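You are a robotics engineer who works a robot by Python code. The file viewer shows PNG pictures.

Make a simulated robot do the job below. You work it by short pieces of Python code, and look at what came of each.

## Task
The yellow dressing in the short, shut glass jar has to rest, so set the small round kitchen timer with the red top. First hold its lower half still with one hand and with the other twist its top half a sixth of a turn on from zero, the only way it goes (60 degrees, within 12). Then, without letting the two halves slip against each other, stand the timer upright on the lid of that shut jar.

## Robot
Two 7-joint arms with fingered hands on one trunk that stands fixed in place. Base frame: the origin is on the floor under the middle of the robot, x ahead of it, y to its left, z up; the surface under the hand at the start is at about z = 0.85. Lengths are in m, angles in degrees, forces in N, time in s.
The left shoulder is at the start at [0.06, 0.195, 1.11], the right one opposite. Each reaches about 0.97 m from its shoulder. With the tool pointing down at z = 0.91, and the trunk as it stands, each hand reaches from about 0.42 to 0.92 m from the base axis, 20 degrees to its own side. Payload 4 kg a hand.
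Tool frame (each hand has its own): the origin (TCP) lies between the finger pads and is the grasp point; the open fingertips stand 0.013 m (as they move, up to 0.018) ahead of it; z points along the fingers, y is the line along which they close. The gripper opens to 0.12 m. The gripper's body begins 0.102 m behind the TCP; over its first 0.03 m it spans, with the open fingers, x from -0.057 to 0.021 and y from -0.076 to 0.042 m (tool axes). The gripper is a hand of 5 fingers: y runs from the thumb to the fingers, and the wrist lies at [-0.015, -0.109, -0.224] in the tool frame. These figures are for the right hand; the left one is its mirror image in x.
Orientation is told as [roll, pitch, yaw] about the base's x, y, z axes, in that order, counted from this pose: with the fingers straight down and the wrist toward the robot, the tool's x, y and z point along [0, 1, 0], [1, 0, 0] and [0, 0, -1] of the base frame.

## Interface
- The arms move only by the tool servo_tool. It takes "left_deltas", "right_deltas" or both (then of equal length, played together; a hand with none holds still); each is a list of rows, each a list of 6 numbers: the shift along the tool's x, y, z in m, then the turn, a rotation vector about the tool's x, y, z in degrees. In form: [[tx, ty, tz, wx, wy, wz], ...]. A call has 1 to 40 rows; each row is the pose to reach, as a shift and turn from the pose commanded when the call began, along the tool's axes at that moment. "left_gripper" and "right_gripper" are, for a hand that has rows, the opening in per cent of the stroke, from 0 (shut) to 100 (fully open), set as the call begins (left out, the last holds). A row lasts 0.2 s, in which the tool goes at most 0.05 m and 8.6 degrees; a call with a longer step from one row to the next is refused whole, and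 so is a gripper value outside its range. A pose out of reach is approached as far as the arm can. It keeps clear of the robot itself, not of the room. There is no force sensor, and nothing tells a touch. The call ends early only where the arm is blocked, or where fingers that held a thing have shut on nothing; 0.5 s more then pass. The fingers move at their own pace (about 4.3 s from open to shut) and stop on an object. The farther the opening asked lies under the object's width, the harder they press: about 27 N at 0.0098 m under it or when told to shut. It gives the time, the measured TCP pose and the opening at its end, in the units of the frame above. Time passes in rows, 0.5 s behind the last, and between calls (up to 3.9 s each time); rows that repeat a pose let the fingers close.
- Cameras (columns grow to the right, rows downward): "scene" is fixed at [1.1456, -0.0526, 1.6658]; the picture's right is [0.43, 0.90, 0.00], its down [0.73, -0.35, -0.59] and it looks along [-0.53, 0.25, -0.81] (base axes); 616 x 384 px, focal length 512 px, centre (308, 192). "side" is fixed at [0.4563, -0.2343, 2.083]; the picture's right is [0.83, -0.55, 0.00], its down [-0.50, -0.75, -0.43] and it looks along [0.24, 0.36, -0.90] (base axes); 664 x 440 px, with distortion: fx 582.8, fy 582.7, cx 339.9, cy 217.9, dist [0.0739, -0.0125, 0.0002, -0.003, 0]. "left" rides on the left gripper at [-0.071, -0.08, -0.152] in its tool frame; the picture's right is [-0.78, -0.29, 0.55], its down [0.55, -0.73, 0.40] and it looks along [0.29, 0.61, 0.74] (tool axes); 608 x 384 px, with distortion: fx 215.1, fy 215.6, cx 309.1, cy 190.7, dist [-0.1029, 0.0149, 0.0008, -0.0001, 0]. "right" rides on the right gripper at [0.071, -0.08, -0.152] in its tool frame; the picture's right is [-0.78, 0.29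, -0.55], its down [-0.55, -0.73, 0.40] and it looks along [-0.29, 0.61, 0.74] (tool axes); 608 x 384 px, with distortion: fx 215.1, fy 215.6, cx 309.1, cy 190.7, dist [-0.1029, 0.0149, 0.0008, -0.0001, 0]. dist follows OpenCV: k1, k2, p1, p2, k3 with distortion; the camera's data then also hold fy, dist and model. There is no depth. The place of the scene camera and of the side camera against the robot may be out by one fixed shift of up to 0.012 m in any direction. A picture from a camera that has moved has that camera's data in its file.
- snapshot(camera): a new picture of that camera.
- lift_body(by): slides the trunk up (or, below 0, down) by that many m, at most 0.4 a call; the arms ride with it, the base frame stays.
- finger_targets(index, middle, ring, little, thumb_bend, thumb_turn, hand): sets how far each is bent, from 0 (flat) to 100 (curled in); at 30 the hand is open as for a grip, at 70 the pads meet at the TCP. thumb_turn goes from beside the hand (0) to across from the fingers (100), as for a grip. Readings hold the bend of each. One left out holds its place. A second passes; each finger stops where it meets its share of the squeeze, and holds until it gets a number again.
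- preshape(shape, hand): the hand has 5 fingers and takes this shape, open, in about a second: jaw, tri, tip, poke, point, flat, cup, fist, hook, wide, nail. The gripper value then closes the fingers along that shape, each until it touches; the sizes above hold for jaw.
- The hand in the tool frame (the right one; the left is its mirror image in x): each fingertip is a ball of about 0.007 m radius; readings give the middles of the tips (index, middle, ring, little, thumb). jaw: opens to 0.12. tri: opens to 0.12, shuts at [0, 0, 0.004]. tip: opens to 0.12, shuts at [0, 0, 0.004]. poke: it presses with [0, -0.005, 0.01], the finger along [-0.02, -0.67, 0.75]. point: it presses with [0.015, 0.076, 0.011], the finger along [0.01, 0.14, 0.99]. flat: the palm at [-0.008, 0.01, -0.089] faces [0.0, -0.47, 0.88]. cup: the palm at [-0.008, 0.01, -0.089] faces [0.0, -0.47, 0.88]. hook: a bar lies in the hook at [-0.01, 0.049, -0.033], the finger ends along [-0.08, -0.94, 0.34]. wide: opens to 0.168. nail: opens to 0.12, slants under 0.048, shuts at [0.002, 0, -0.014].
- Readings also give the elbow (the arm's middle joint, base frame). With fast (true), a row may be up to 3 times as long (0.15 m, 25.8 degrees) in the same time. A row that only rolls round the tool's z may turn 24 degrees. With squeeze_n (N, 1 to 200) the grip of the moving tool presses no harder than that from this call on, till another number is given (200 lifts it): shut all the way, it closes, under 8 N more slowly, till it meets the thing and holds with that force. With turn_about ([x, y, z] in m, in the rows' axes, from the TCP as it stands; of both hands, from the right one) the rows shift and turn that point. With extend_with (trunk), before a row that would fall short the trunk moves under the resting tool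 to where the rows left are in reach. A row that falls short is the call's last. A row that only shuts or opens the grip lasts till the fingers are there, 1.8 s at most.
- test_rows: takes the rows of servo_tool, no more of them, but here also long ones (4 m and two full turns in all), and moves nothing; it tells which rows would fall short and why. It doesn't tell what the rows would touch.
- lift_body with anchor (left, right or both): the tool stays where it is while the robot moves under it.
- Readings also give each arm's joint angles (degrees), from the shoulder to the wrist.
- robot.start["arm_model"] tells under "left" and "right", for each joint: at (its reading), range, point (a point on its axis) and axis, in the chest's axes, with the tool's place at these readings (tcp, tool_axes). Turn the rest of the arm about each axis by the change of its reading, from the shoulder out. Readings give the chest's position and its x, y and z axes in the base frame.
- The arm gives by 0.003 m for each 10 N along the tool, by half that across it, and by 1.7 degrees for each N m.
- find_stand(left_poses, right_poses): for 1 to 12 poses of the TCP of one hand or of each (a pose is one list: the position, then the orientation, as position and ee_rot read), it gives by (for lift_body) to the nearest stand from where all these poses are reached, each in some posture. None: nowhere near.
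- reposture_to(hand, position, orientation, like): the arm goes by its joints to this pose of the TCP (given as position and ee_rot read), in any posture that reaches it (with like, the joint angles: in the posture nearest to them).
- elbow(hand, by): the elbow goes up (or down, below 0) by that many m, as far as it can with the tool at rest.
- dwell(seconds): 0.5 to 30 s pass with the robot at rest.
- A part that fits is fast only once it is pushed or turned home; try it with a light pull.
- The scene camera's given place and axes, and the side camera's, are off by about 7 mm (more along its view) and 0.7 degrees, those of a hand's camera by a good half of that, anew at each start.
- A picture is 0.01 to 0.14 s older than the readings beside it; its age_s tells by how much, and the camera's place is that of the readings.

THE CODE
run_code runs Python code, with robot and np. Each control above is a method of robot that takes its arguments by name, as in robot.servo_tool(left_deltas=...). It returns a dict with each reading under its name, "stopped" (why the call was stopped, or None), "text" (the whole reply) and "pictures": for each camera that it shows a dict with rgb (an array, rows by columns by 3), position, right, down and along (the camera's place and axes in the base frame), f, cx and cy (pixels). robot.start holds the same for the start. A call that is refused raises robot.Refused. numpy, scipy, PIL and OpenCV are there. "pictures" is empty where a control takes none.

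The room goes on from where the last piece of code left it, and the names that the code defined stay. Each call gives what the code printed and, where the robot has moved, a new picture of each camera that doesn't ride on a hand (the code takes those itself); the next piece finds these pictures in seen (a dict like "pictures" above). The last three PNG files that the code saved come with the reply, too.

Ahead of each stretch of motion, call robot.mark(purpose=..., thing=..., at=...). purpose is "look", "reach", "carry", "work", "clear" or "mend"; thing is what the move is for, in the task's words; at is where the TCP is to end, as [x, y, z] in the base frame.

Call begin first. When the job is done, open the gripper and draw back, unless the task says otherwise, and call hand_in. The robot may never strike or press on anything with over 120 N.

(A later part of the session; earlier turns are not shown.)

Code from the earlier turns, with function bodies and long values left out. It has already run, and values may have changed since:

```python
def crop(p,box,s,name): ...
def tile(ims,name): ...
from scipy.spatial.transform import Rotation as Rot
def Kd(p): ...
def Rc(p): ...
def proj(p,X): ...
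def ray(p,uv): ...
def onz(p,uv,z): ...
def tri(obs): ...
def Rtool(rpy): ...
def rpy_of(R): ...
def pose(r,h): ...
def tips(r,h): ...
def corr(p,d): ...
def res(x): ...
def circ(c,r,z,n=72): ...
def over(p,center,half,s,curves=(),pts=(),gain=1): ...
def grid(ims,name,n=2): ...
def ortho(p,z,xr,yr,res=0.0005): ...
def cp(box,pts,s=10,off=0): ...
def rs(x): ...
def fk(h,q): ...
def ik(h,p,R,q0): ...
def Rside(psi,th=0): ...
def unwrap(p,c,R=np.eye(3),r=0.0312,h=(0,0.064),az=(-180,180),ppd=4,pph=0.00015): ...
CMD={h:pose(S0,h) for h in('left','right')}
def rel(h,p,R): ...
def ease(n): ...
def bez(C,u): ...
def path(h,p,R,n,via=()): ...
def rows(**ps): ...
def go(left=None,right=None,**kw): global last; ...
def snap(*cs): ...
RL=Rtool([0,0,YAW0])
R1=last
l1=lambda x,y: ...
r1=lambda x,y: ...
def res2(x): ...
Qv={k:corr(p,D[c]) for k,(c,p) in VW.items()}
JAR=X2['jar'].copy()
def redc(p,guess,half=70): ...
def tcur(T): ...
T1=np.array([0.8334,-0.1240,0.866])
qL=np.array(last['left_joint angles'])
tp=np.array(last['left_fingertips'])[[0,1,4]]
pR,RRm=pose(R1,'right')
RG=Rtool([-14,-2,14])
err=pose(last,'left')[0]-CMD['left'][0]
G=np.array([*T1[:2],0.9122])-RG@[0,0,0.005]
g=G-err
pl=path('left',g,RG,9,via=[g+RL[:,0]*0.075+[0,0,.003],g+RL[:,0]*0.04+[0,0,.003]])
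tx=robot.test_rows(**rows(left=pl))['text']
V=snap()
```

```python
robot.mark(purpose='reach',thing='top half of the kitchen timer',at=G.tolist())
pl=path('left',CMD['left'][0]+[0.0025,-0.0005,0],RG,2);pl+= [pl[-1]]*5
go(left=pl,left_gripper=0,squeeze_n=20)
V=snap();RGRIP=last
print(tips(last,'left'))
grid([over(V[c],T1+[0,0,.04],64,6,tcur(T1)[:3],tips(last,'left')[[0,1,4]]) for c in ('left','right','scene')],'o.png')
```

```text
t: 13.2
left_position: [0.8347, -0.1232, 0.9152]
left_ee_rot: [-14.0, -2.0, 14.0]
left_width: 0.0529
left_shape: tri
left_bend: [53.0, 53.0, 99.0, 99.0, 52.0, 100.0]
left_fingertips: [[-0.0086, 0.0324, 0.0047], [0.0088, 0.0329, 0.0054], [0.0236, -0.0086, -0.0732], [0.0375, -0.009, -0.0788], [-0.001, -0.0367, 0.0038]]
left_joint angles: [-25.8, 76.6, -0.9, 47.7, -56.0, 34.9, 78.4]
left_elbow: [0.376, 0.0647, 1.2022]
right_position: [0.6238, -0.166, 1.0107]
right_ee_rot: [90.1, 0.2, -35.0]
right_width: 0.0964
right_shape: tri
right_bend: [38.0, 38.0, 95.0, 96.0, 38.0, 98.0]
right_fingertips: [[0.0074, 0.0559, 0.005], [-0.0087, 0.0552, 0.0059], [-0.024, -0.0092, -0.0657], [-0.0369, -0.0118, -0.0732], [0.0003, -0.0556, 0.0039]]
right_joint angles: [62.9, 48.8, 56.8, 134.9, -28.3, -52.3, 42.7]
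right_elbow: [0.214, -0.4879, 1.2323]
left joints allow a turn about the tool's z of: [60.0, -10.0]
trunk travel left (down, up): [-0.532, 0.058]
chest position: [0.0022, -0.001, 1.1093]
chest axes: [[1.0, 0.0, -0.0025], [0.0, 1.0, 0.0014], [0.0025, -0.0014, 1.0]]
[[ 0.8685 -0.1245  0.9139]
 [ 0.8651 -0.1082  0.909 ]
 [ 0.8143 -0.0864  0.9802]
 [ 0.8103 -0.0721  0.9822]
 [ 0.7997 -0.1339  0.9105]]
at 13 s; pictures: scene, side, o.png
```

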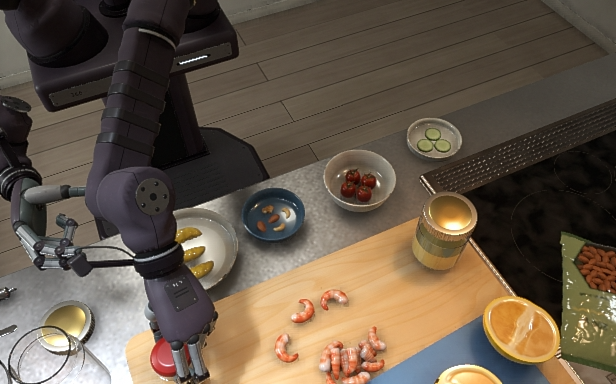

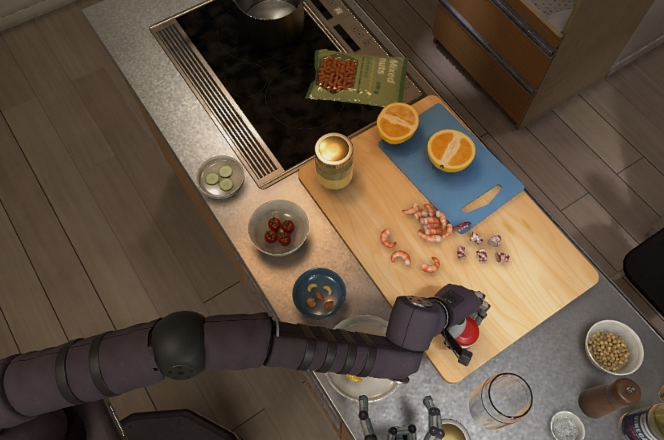

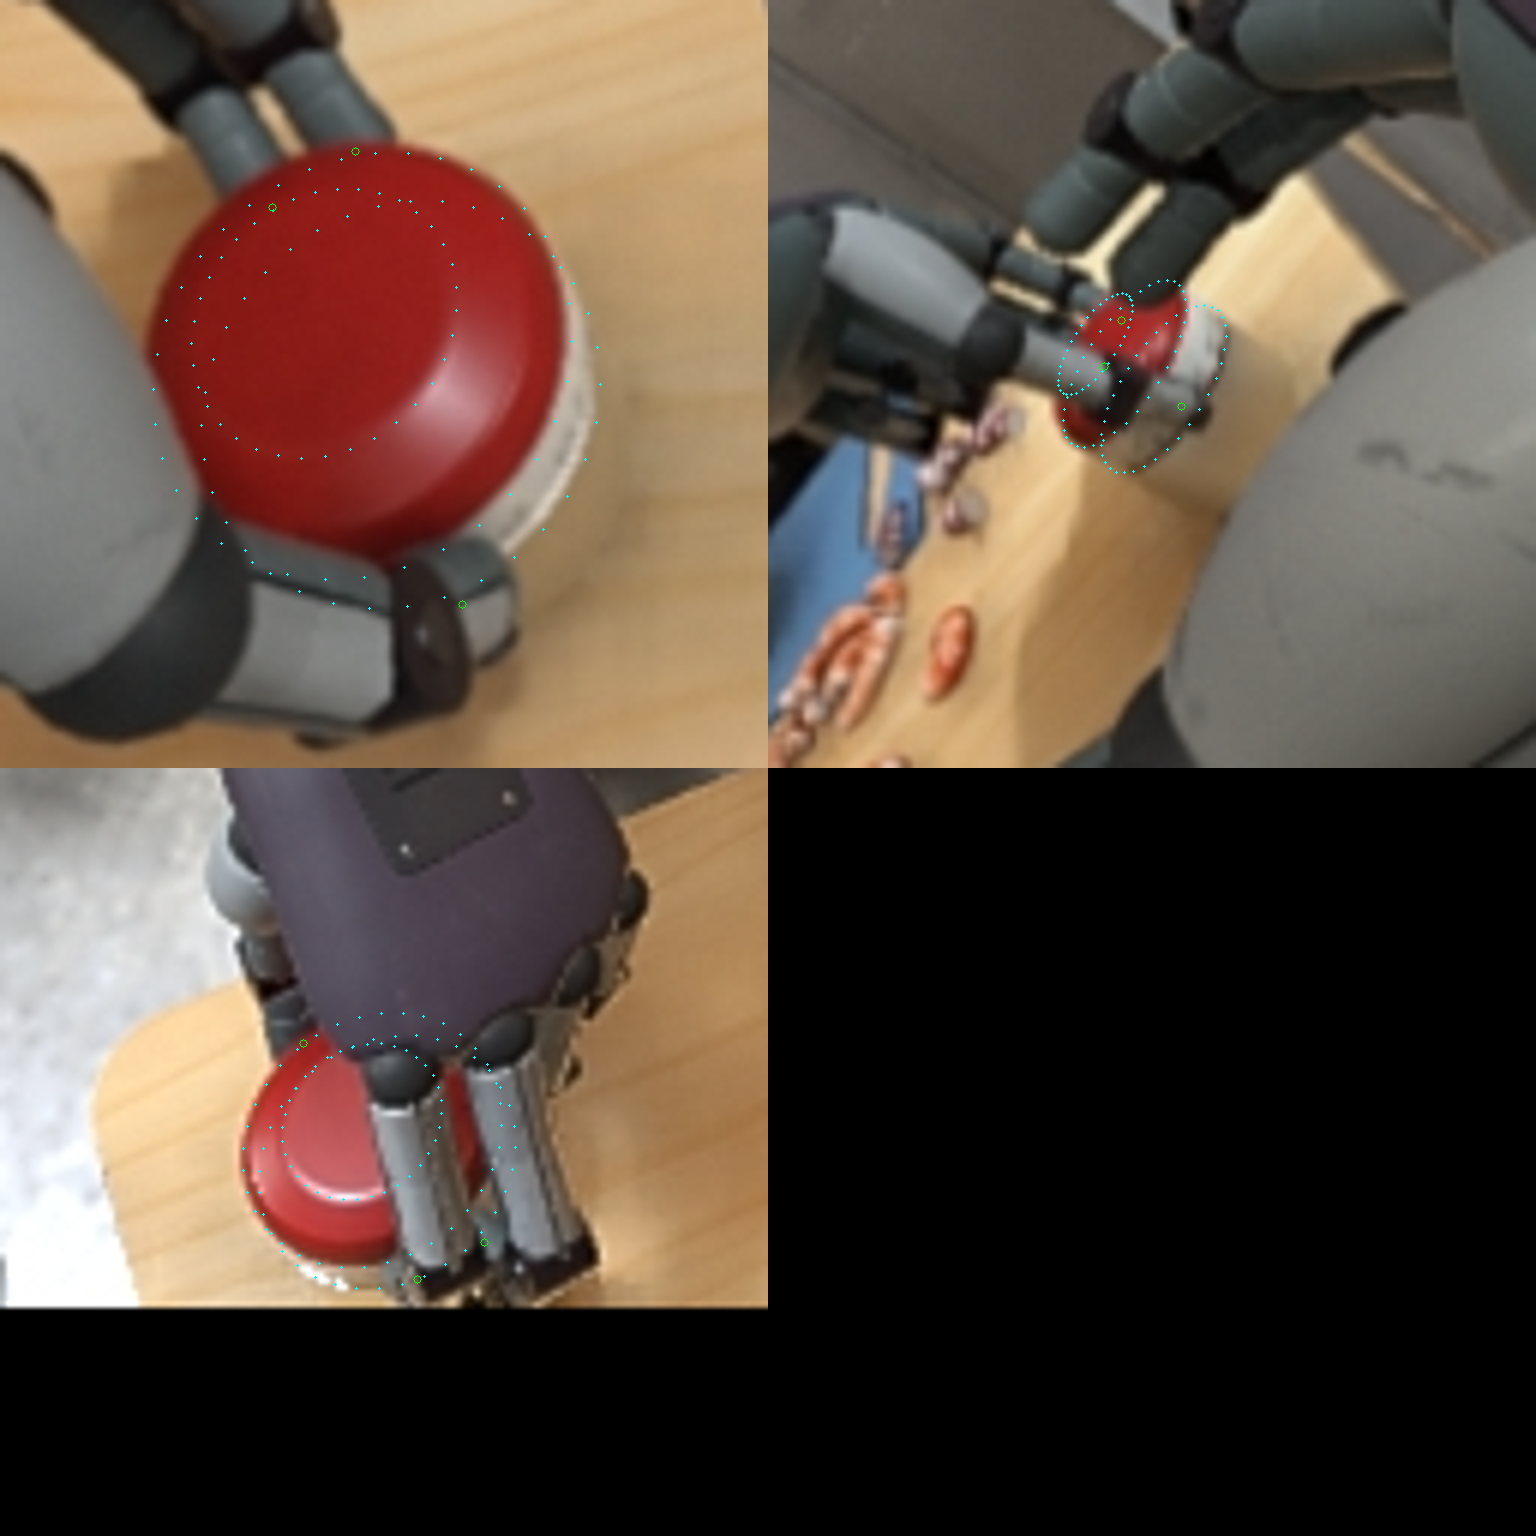

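```python
pG,RGm=pose(RGRIP,'left')
TB=np.array([0.8337,-0.1232,0.866])
offT=RGm.T@(TB-pG); RT=RGm.T   # timer bottom & axes in left tool frame
Rz=lambda a:Rot.from_euler('z',a,degrees=True).as_matrix()
def Lpose(B,yaw):
    R=Rz(yaw-14)@RG;return np.array(B)-R@offT,R
def Rpose(B,psi,back=0,h=0.018):
    R=Rside(psi);return np.array(B)+[0,0,h]-R[:,2]*(0.004+back),R
qL=np.array(last['left_joint angles']);qR=np.array(last['right_joint angles'])
HP2=np.array([[.008,.036,.005],[.014,.047,-.015],[.016,.05,-.047],[.015,.03,-.09],[0,-.038,.004],[.005,-.042,-.023],[.01,-.045,-.06],[.071,-.08,-.152],[-.015,-.109,-.224],[-.015,-.02,-.12],[-.04,.025,-.05]])
for B in ([.72,0,.985],[.72,-.04,.985],[.74,0.0,.985]):
    print(B)
    for yaw in (82,52,22):
        q,e,el=ik('left',*Lpose(B,yaw),qL);a=Lpose(B,yaw);b=Rpose(B,32)
        A=a[0]+(HP2*[-1,1,1])@a[1].T;Bq=b[0]+HP2@b[1].T;dd=np.linalg.norm(A[:,None]-Bq,axis=2)
        print(' L',yaw,q.round(0),round(e,2),el,round(dd.min(),3),round(dd[7:10].min(),3),round(dd[:,7:10].min(),3))
    q,e,el=ik('right',*Rpose(B,32),qR);print(' R',q.round(0),round(e,2),el)
    tx=robot.test_rows(**rows(left=[Lpose(TB+[-.02,.01,.04],14),Lpose(B,82),Lpose(B,82),Lpose(B,52),Lpose(B,22),Lpose(B,22),Lpose(JAR+[0,0,.025],22),Lpose(JAR,22)],
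       right=[CMD['right'],Rpose(B,32,.08),Rpose(B,32),Rpose(B,32),Rpose(B,32),Rpose(B,32,.08),Rpose(B,32,.08),Rpose(B,32,.08)]))['text'];print(tx.split('left fingertips')[0])
print(ik('left',*Lpose(JAR+[0,0,.025],22),qL))
```

```text
[0.72, 0, 0.985]
 L 82 [-43.  61. -20.  65. -42.  76. 132.] 0.0 [0.3072 0.0405 1.3127] 0.022 0.139 0.12
 L 52 [-45.  49. -22.  87. -53.  49. 119.] 0.0 [0.2757 0.082  1.3682] 0.038 0.137 0.104
 L 22 [-38.  41. -19.  96. -62.  26.  98.] 0.01 [0.2711 0.1369 1.3893] 0.043 0.139 0.098
 R [ 27.  73.  58. 113.   0. -86.  15.] 0.0 [ 0.3807 -0.3428  1.1432]
every row is in reach

[0.72, -0.04, 0.985]
 L 82 [-43.  66. -17.  56. -42.  82. 132.] 0.0 [0.3138 0.023  1.2891] 0.022 0.139 0.12
 L 52 [-46.  53. -20.  82. -51.  52. 119.] 0.0 [0.2803 0.0631 1.3551] 0.038 0.137 0.104
 L 22 [-40.  44. -17.  93. -60.  29. 100.] 0.01 [0.276  0.1182 1.3809] 0.043 0.139 0.098
 R [ 32.  70.  58. 116.  -0. -83.  17.] 0.0 [ 0.3642 -0.3718  1.1545]
every row is in reach

[0.74, 0.0, 0.985]
 L 82 [-40.  65. -18.  57. -43.  79. 130.] 0.0 [0.3236 0.0411 1.2914] 0.022 0.139 0.12
 L 52 [-42.  52. -21.  81. -52.  50. 116.] 0.0 [0.2902 0.0803 1.3547] 0.038 0.137 0.104
 L 22 [-35.  43. -17.  91. -59.  27.  94.] 0.01 [0.2858 0.1363 1.3774] 0.043 0.139 0.098
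 R [ 26.  74.  58. 109.   0. -83.  15.] 0.0 [ 0.383  -0.338   1.1417]
every row is in reach

(array([ 11.2039,  46.0707,  13.5843,  58.1438, -41.4227,  37.6503,  37.8704]), np.float64(0.0033202960942935325), array([0.3361, 0.312 , 1.2994]))
at 13 s; pictures: scene, side
```

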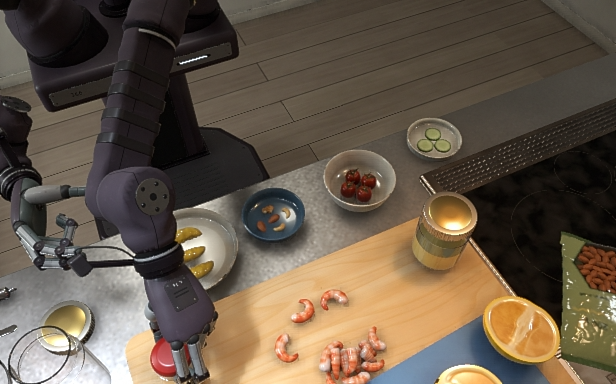

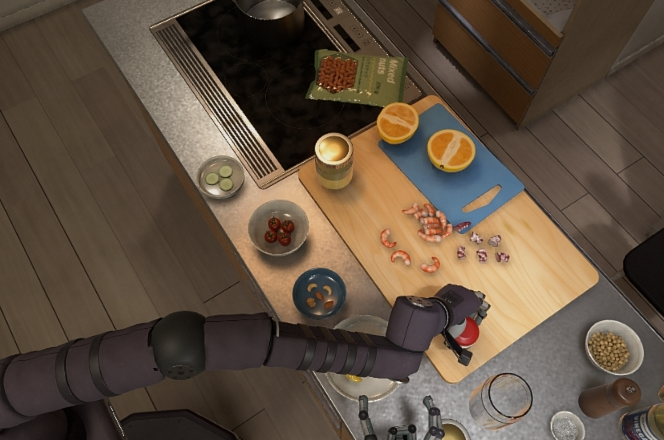

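```python
B=np.array([0.735,-0.02,0.985]);Y1=78;PSI=34
p0,R_=CMD['left'];B0=p0+R_@offT
n=18;u=ease(n);uy=np.r_[0,0,0,ease(n-3)]
pl=[Lpose(bez([B0,B0+[-.003,.002,.08],B+[.03,-.03,0],B],a),14+(Y1-14)*b) for a,b in zip(u,uy)]
pr=path('right',*Rpose(B,PSI,.07,.017),n,via=[(0.615,-0.10,1.005)])
HPo=HP2+np.array([[0,.018,0]]*3+[[0,0,0]]+[[0,-.018,0]]*2+[[0,-.008,0]]+[[0,0,0]]*4)
for a,b in zip(pl,pr):
    A=a[0]+(HP2*[-1,1,1])@a[1].T;Bq=b[0]+HPo@b[1].T;Bt=a[0]+a[1]@offT
    print(round(np.linalg.norm(A[:,None]-Bq,axis=2).min(),3),round(np.linalg.norm(Bq[:,:2]-Bt[:2],axis=1).min(),3),A[7].round(3),end=' | ')
tx=robot.test_rows(**rows(left=pl,right=pr))['text'];assert tx.startswith('every row'),tx
robot.mark(purpose='carry',thing='kitchen timer, to the right hand',at=pl[-1][0].tolist())
go(left=pl,right=pr)
V=snap()
def timer_now(r):
    p,R=pose(r,'left');return p+R@offT,R@RT
def tcur2(Bt,Rt): return [Bt+c@Rt.T for c in tcur(np.zeros(3))]
Bt,Rt=timer_now(last);print(Bt,Rt[:,2])
grid([over(V[c],Bt+[0,0,.035],64,6,tcur2(Bt,Rt)) for c in ('left','right','scene','side')],'o.png')
grid([unwrap(V[c],Bt,az=(-90,290),pph=.0002) for c in ('right','scene','left')],'u.png',1)
```

```text
0.108 0.177 [ 0.76  -0.175  1.078] | 0.111 0.176 [ 0.76  -0.174  1.083] | 0.116 0.175 [ 0.759 -0.174  1.092] | 0.123 0.172 [ 0.758 -0.172  1.103] | 0.123 0.169 [ 0.756 -0.171  1.115] | 0.117 0.163 [ 0.754 -0.17   1.129] | 0.112 0.155 [ 0.751 -0.167  1.142] | 0.105 0.146 [ 0.748 -0.163  1.155] | 0.095 0.135 [ 0.746 -0.158  1.166] | 0.087 0.124 [ 0.744 -0.152  1.176] | 0.079 0.114 [ 0.742 -0.144  1.183] | 0.071 0.105 [ 0.742 -0.137  1.189] | 0.065 0.098 [ 0.743 -0.129  1.192] | 0.06 0.094 [ 0.744 -0.123  1.194] | 0.058 0.091 [ 0.746 -0.117  1.195] | 0.056 0.089 [ 0.748 -0.113  1.196] | 0.055 0.088 [ 0.749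 -0.11   1.196] | 0.055 0.088 [ 0.749 -0.11   1.196] | t: 17.3
left_position: [0.7337, -0.019, 1.0359]
left_ee_rot: [-14.1, -2.2, 78.1]
left_width: 0.0526
left_shape: tri
left_bend: [53.0, 53.0, 100.0, 100.0, 52.0, 100.0]
left_fingertips: [[-0.0084, 0.0333, 0.0047], [0.0088, 0.0329, 0.0054], [0.0241, -0.006, -0.079], [0.0379, -0.0071, -0.0838], [-0.001, -0.0367, 0.0038]]
left_joint angles: [-42.2, 63.0, -17.7, 61.3, -44.0, 76.0, 129.6]
left_elbow: [0.3146, 0.0366, 1.305]
right_position: [0.672, -0.0617, 1.0035]
right_ee_rot: [90.2, 0.1, -55.9]
right_width: 0.0964
right_shape: tri
right_bend: [38.0, 38.0, 95.0, 96.0, 38.0, 98.0]
right_fingertips: [[0.0074, 0.0559, 0.005], [-0.0087, 0.0552, 0.0059], [-0.024, -0.0092, -0.0657], [-0.0369, -0.0118, -0.0732], [0.0003, -0.0556, 0.0039]]
right_joint angles: [37.2, 66.2, 58.1, 125.9, -1.9, -85.5, 19.4]
right_elbow: [0.3442, -0.4, 1.1664]
left joints allow a turn about the tool's z of: [200.0, -20.0]
right joints allow a turn about the tool's z of: [220.0, -280.0]
trunk travel left (down, up): [-0.532, 0.058]
chest position: [0.0034, -0.0012, 1.1115]
chest axes: [[1.0, 0.0, -0.0026], [0.0, 1.0, 0.001], [0.0026, -0.001, 1.0]]
[ 0.7334 -0.0197  0.9867] [-0.0024 -0.0031  1.    ]
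at 17 s; pictures: scene, side, o.png, u.png
```

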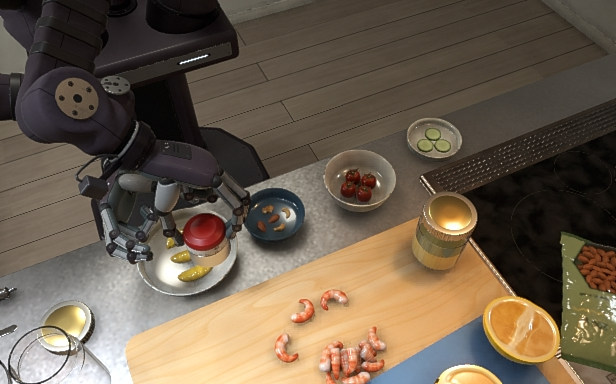

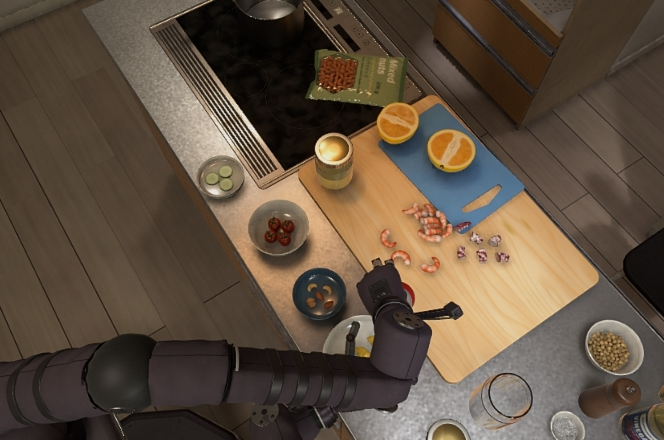

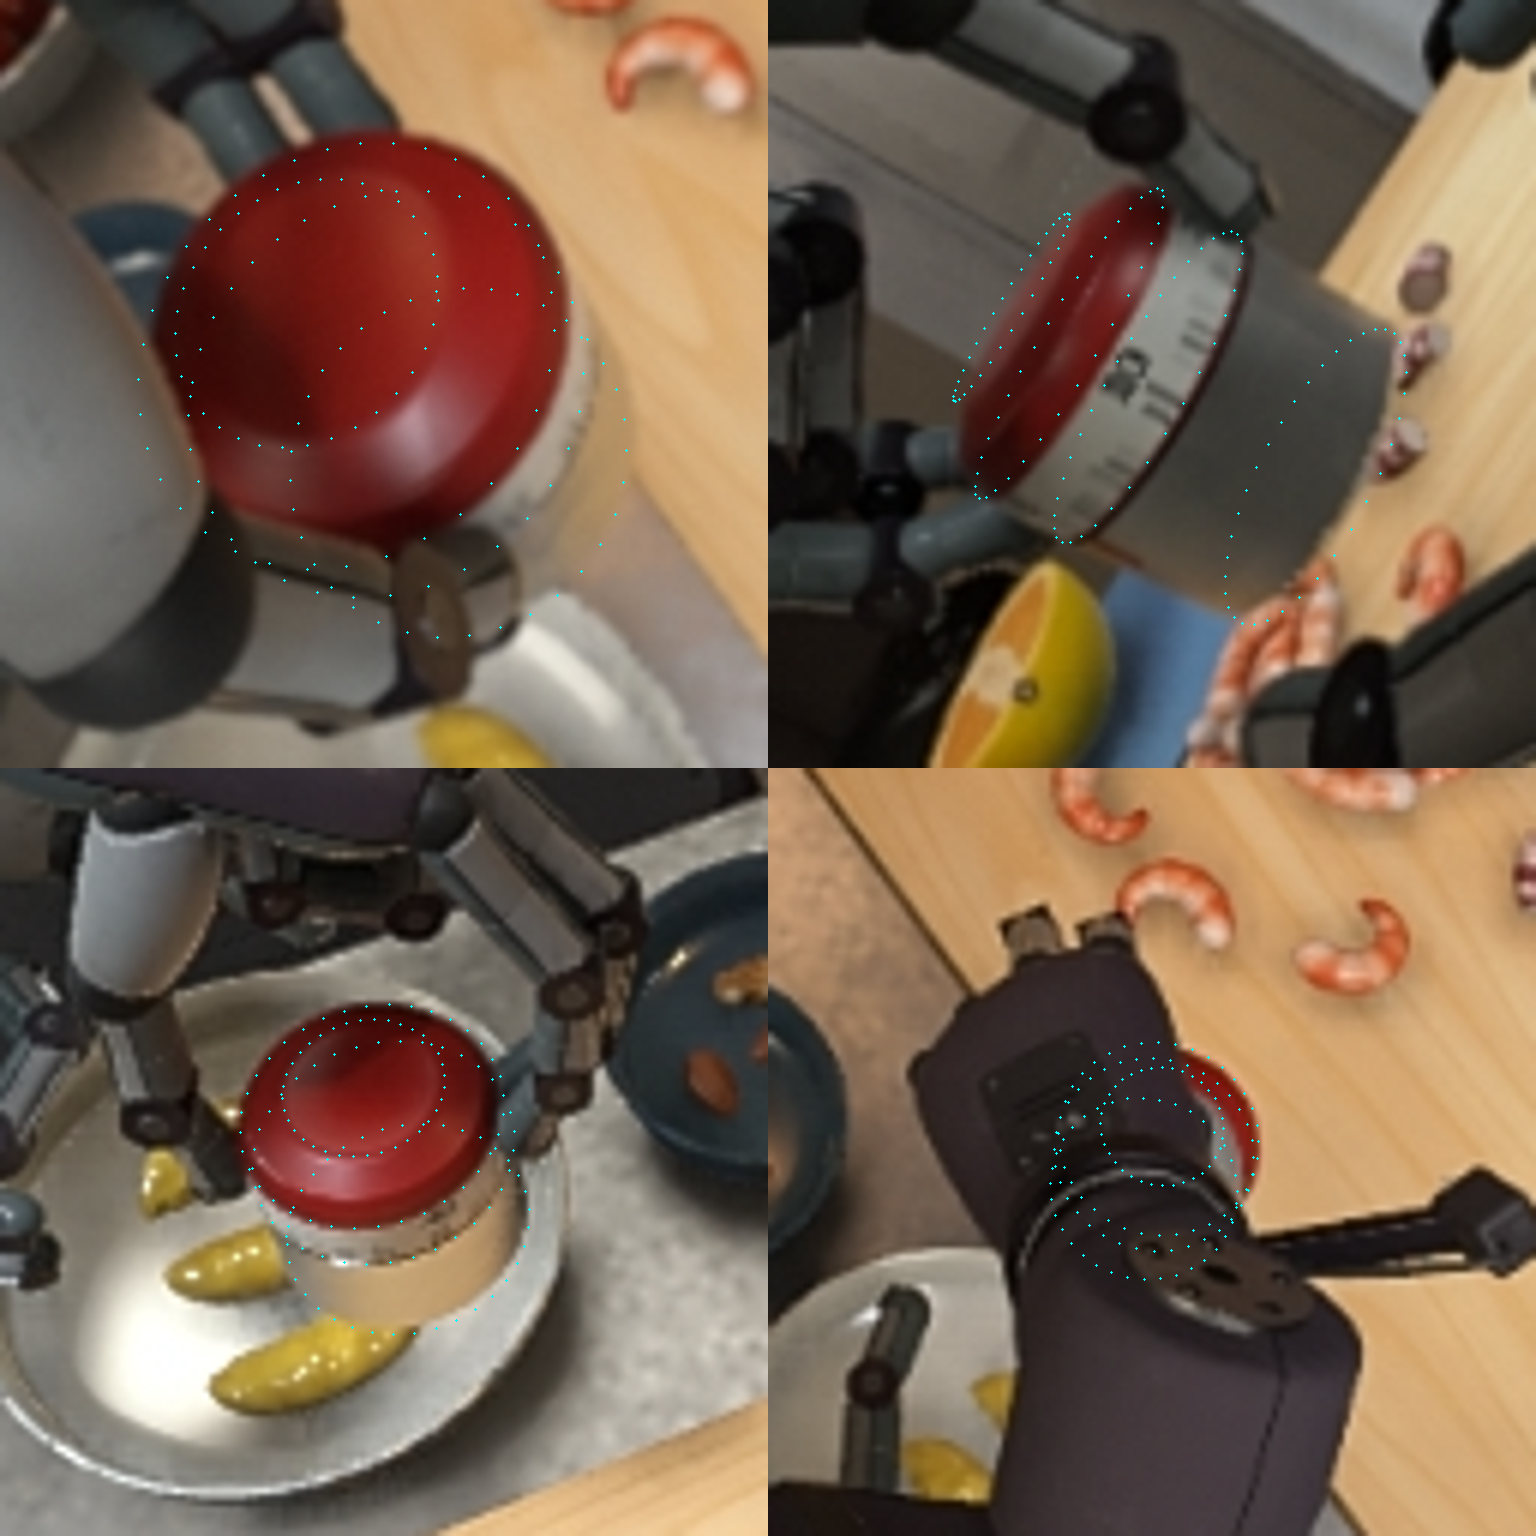

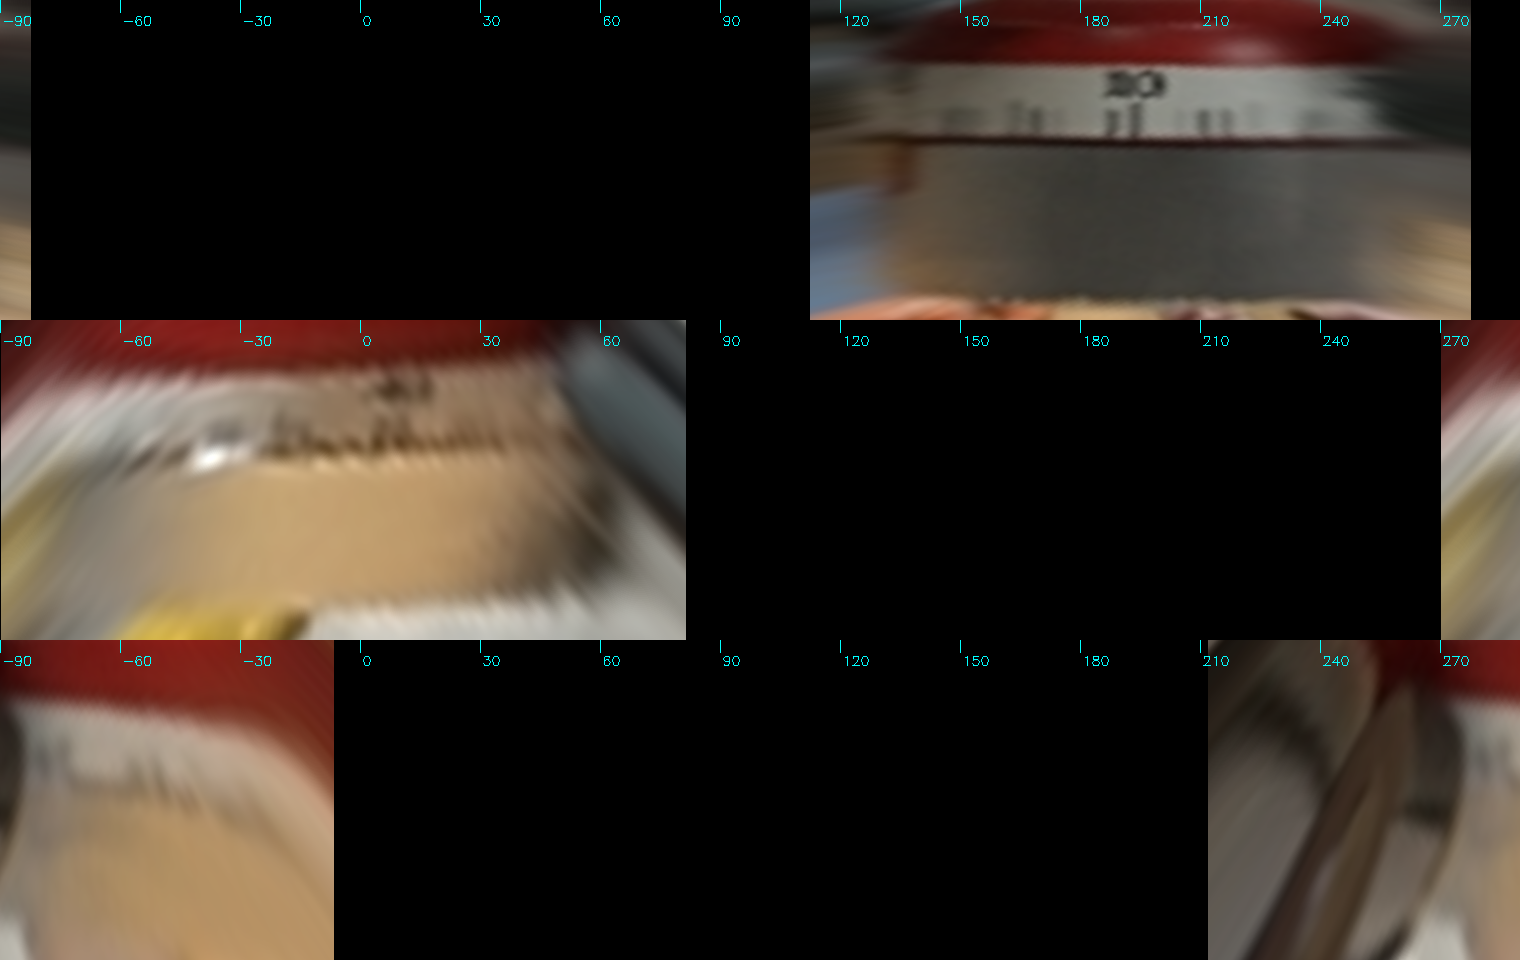

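```python
errR=pose(last,'right')[0]-CMD['right'][0];print(errR)
Bc=Bt+[0.0005,0.0005,0]
pt,Rr=Rpose(Bc,PSI,0,.017)
robot.mark(purpose='reach',thing='lower half of the kitchen timer',at=pt.tolist())
go(right=path('right',pt-errR,Rr,7))
V=snap();Bt,Rt=timer_now(last);print(Bt,tips(last,'right'))
p,R=pose(last,'right');print('timer in right frame',R.T@(Bt-p))
grid([over(V[c],Bt+[0,0,.035],80,5,tcur2(Bt,Rt),tips(last,'right')[[0,1,4]],gain=1.3) for c in ('left','right','scene')],'o.png')
```

```text
[-0.0017 -0.0003  0.0015]
t: 19.1
left_position: [0.7338, -0.019, 1.0361]
left_ee_rot: [-14.1, -2.2, 78.1]
left_width: 0.0526
left_shape: tri
left_bend: [53.0, 53.0, 100.0, 100.0, 52.0, 100.0]
left_fingertips: [[-0.0084, 0.0333, 0.0047], [0.0088, 0.0329, 0.0054], [0.0241, -0.006, -0.079], [0.0379, -0.0071, -0.0838], [-0.001, -0.0367, 0.0038]]
left_joint angles: [-42.3, 63.0, -17.7, 61.3, -44.0, 76.0, 129.6]
left_elbow: [0.3146, 0.0366, 1.305]
right_position: [0.7327, -0.0222, 1.0017]
right_ee_rot: [90.1, 0.1, -55.9]
right_width: 0.0964
right_shape: tri
right_bend: [38.0, 38.0, 95.0, 96.0, 38.0, 98.0]
right_fingertips: [[0.0074, 0.0559, 0.005], [-0.0087, 0.0552, 0.0059], [-0.024, -0.0092, -0.0657], [-0.0369, -0.0118, -0.0732], [0.0003, -0.0556, 0.0039]]
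right_joint angles: [29.7, 71.0, 57.6, 112.2, -0.8, -80.3, 17.3]
right_elbow: [0.3724, -0.3575, 1.1505]
right joints allow a turn about the tool's z of: [210.0, -270.0]
trunk travel left (down, up): [-0.532, 0.058]
chest position: [0.0036, -0.0011, 1.1115]
chest axes: [[1.0, 0.0, -0.0028], [0.0, 1.0, 0.0009], [0.0028, -0.0009, 1.0]]
[ 0.7335 -0.0197  0.9869] [[ 0.7682 -0.0657  1.009 ]
 [ 0.7685 -0.0646  0.9929]
 [ 0.6731 -0.0514  0.9776]
 [ 0.6655 -0.0534  0.9647]
 [ 0.7048  0.026   1.0021]]
timer in right frame [-0.0148 -0.0016  0.002 ]
at 19 s; pictures: scene, side, o.png
```

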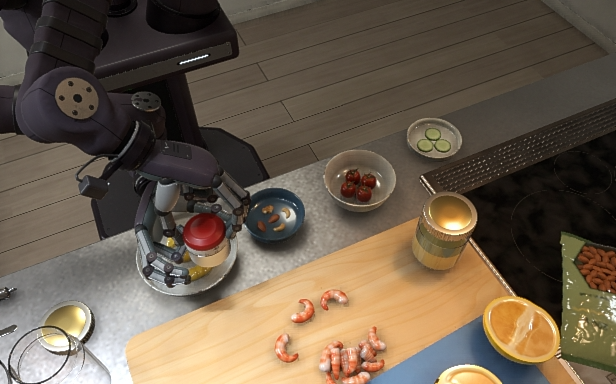

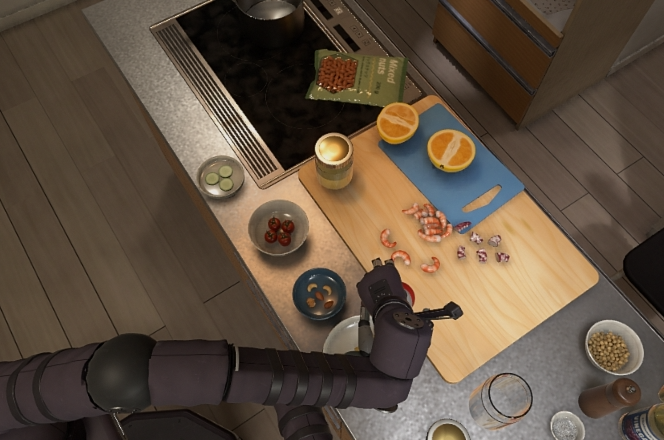

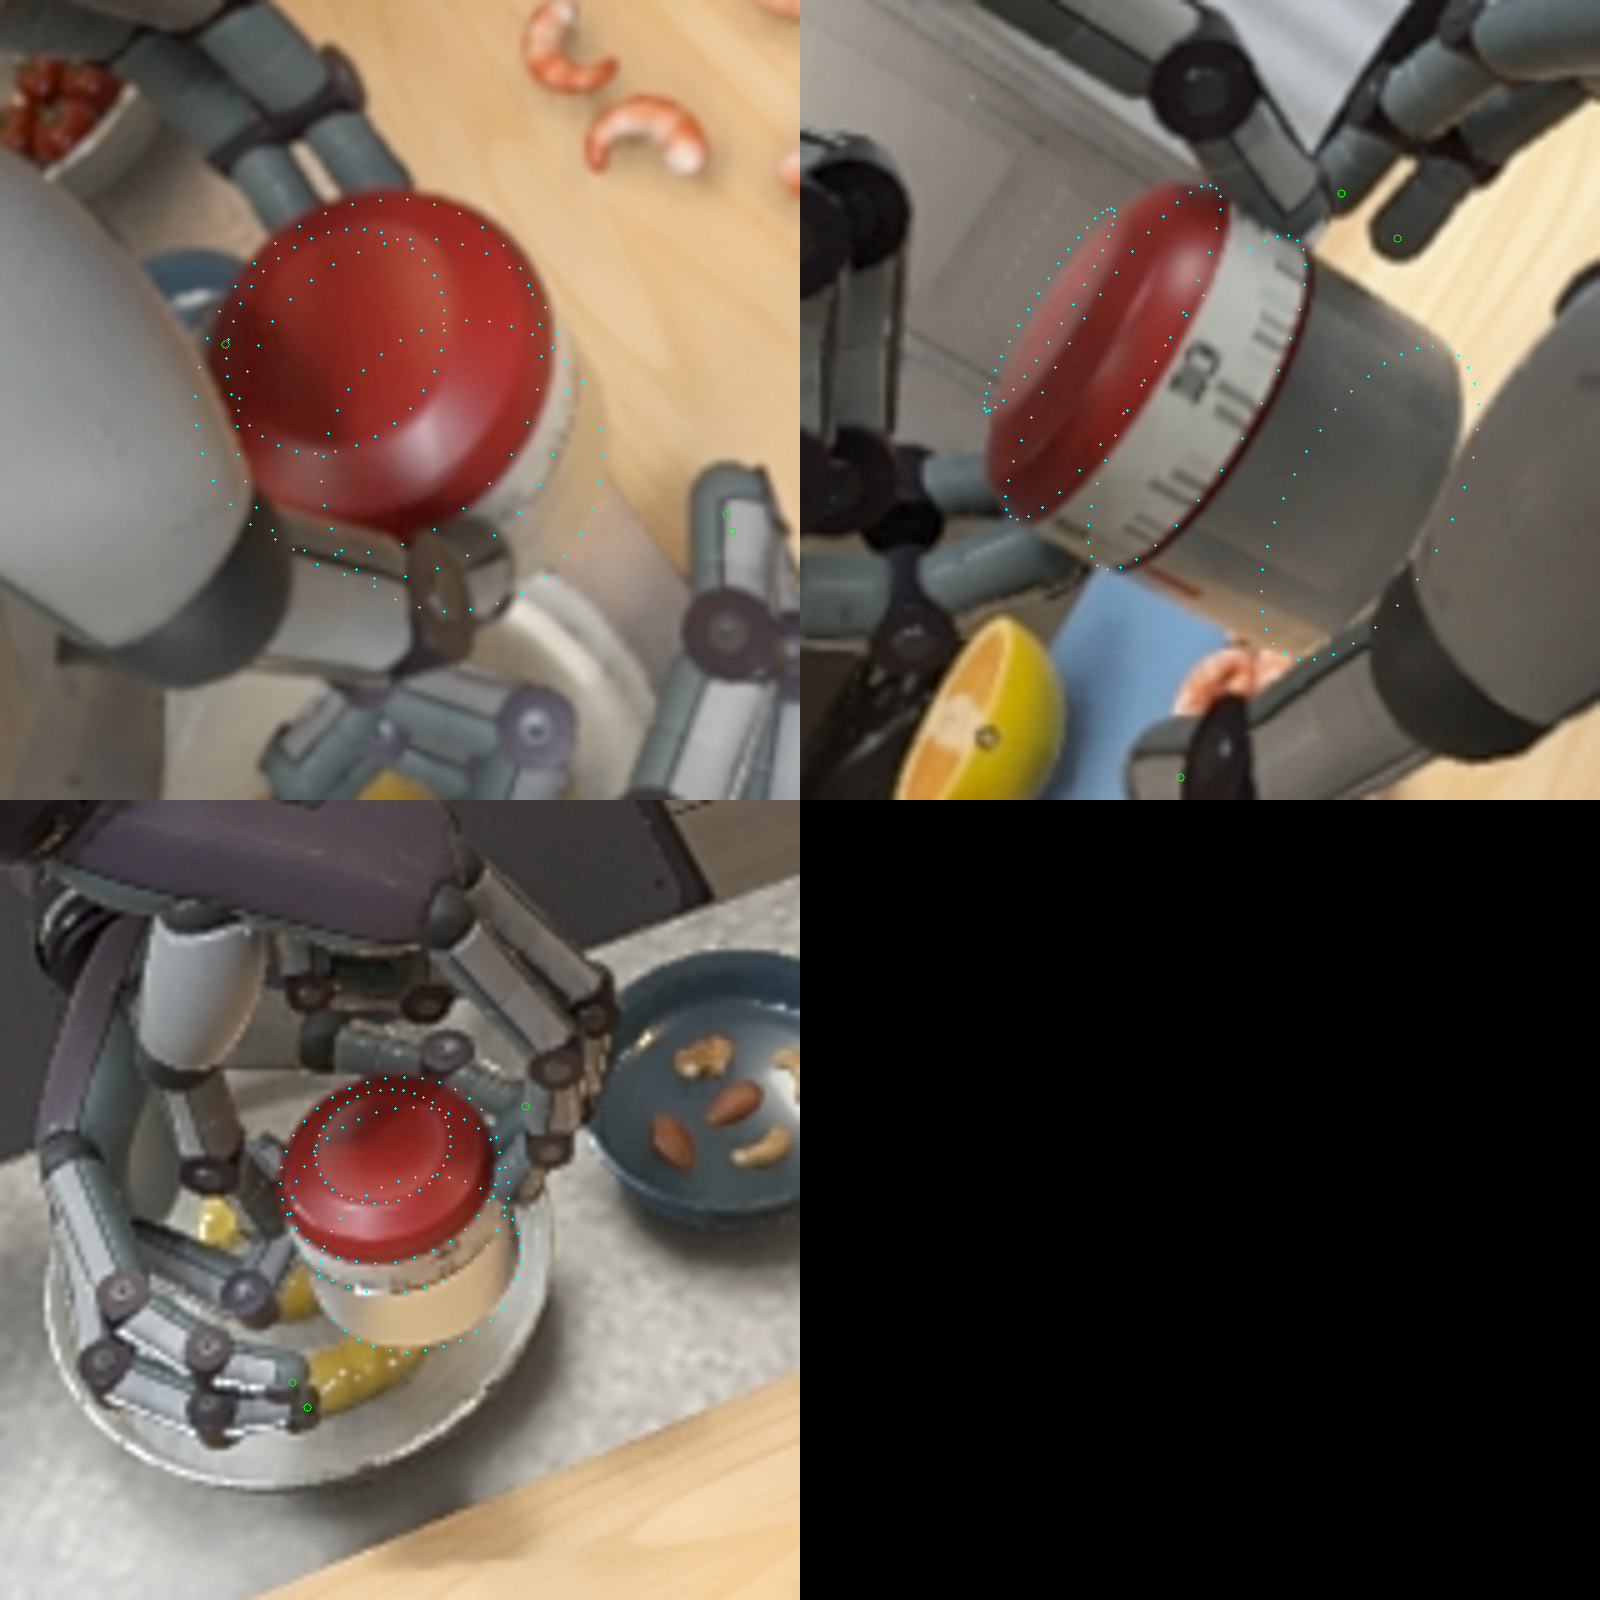

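```python
p,R=CMD['right']
pr=path('right',p+R@[0.003,-0.0013,-0.0015],R,2);pr+=[pr[-1]]*6
go(right=pr,right_gripper=0,squeeze_n=20)
def show():
    global V,Bt,Rt
    V=snap();Bt,Rt=timer_now(last);print(Bt,Rt[:,2],'\n',tips(last,'right')[[0,1,4]]-Bt,'\n',tips(last,'left')[[0,1,4]]-Bt)
    p,R=pose(last,'right');print('timer in right frame',R.T@(Bt-p))
    grid([over(V[c],Bt+[0,0,.035],80,5,tcur2(Bt,Rt),tips(last,'right')[[0,1,4]],gain=1.3) for c in ('left','right','scene','side')],'o.png')
    grid([unwrap(V['right'],Bt,az=(90,270),ppd=6,pph=.00015),unwrap(V['scene'],Bt,az=(-90,90),ppd=6,pph=.00015)],'u.png',1)
show();VH=V;RH=last
```

```text
t: 21.3
left_position: [0.7337, -0.0189, 1.0362]
left_ee_rot: [-14.0, -2.2, 78.1]
left_width: 0.0526
left_shape: tri
left_bend: [53.0, 53.0, 100.0, 100.0, 52.0, 100.0]
left_fingertips: [[-0.0084, 0.0333, 0.0047], [0.0088, 0.0329, 0.0054], [0.0241, -0.006, -0.079], [0.0379, -0.0071, -0.0838], [-0.001, -0.0367, 0.0038]]
left_joint angles: [-42.3, 63.0, -17.7, 61.3, -44.0, 76.0, 129.6]
left_elbow: [0.3146, 0.0366, 1.305]
right_position: [0.7317, -0.0226, 1.0059]
right_ee_rot: [90.1, 0.4, -55.9]
right_width: 0.055
right_shape: tri
right_bend: [52.0, 52.0, 97.0, 98.0, 51.0, 100.0]
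right_fingertips: [[0.0092, 0.0338, 0.0046], [-0.009, 0.0348, 0.0048], [-0.0242, -0.0094, -0.0707], [-0.0369, -0.0108, -0.0769], [-0.0002, -0.036, 0.0043]]
right_joint angles: [29.7, 70.6, 58.0, 112.8, -0.3, -80.6, 17.2]
right_elbow: [0.3727, -0.3579, 1.1558]
right joints allow a turn about the tool's z of: [60.0, -270.0]
trunk travel left (down, up): [-0.532, 0.058]
chest position: [0.0036, -0.0011, 1.1115]
chest axes: [[1.0, 0.0, -0.0028], [0.0, 1.0, 0.0009], [0.0028, -0.0009, 1.0]]
[ 0.7333 -0.0196  0.987 ] [-0.0007 -0.0034  1.    ] 
 [[ 0.0212 -0.0284  0.0279]
 [ 0.0219 -0.029   0.0097]
 [-0.0182  0.0293  0.019 ]] 
 [[ 0.0164  0.0315  0.048 ]
 [ 0.0002  0.0347  0.0431]
 [-0.0053 -0.0354  0.0444]]
timer in right frame [-0.0189 -0.0014  0.003 ]
at 21 s; pictures: scene, side, o.png, u.png
```

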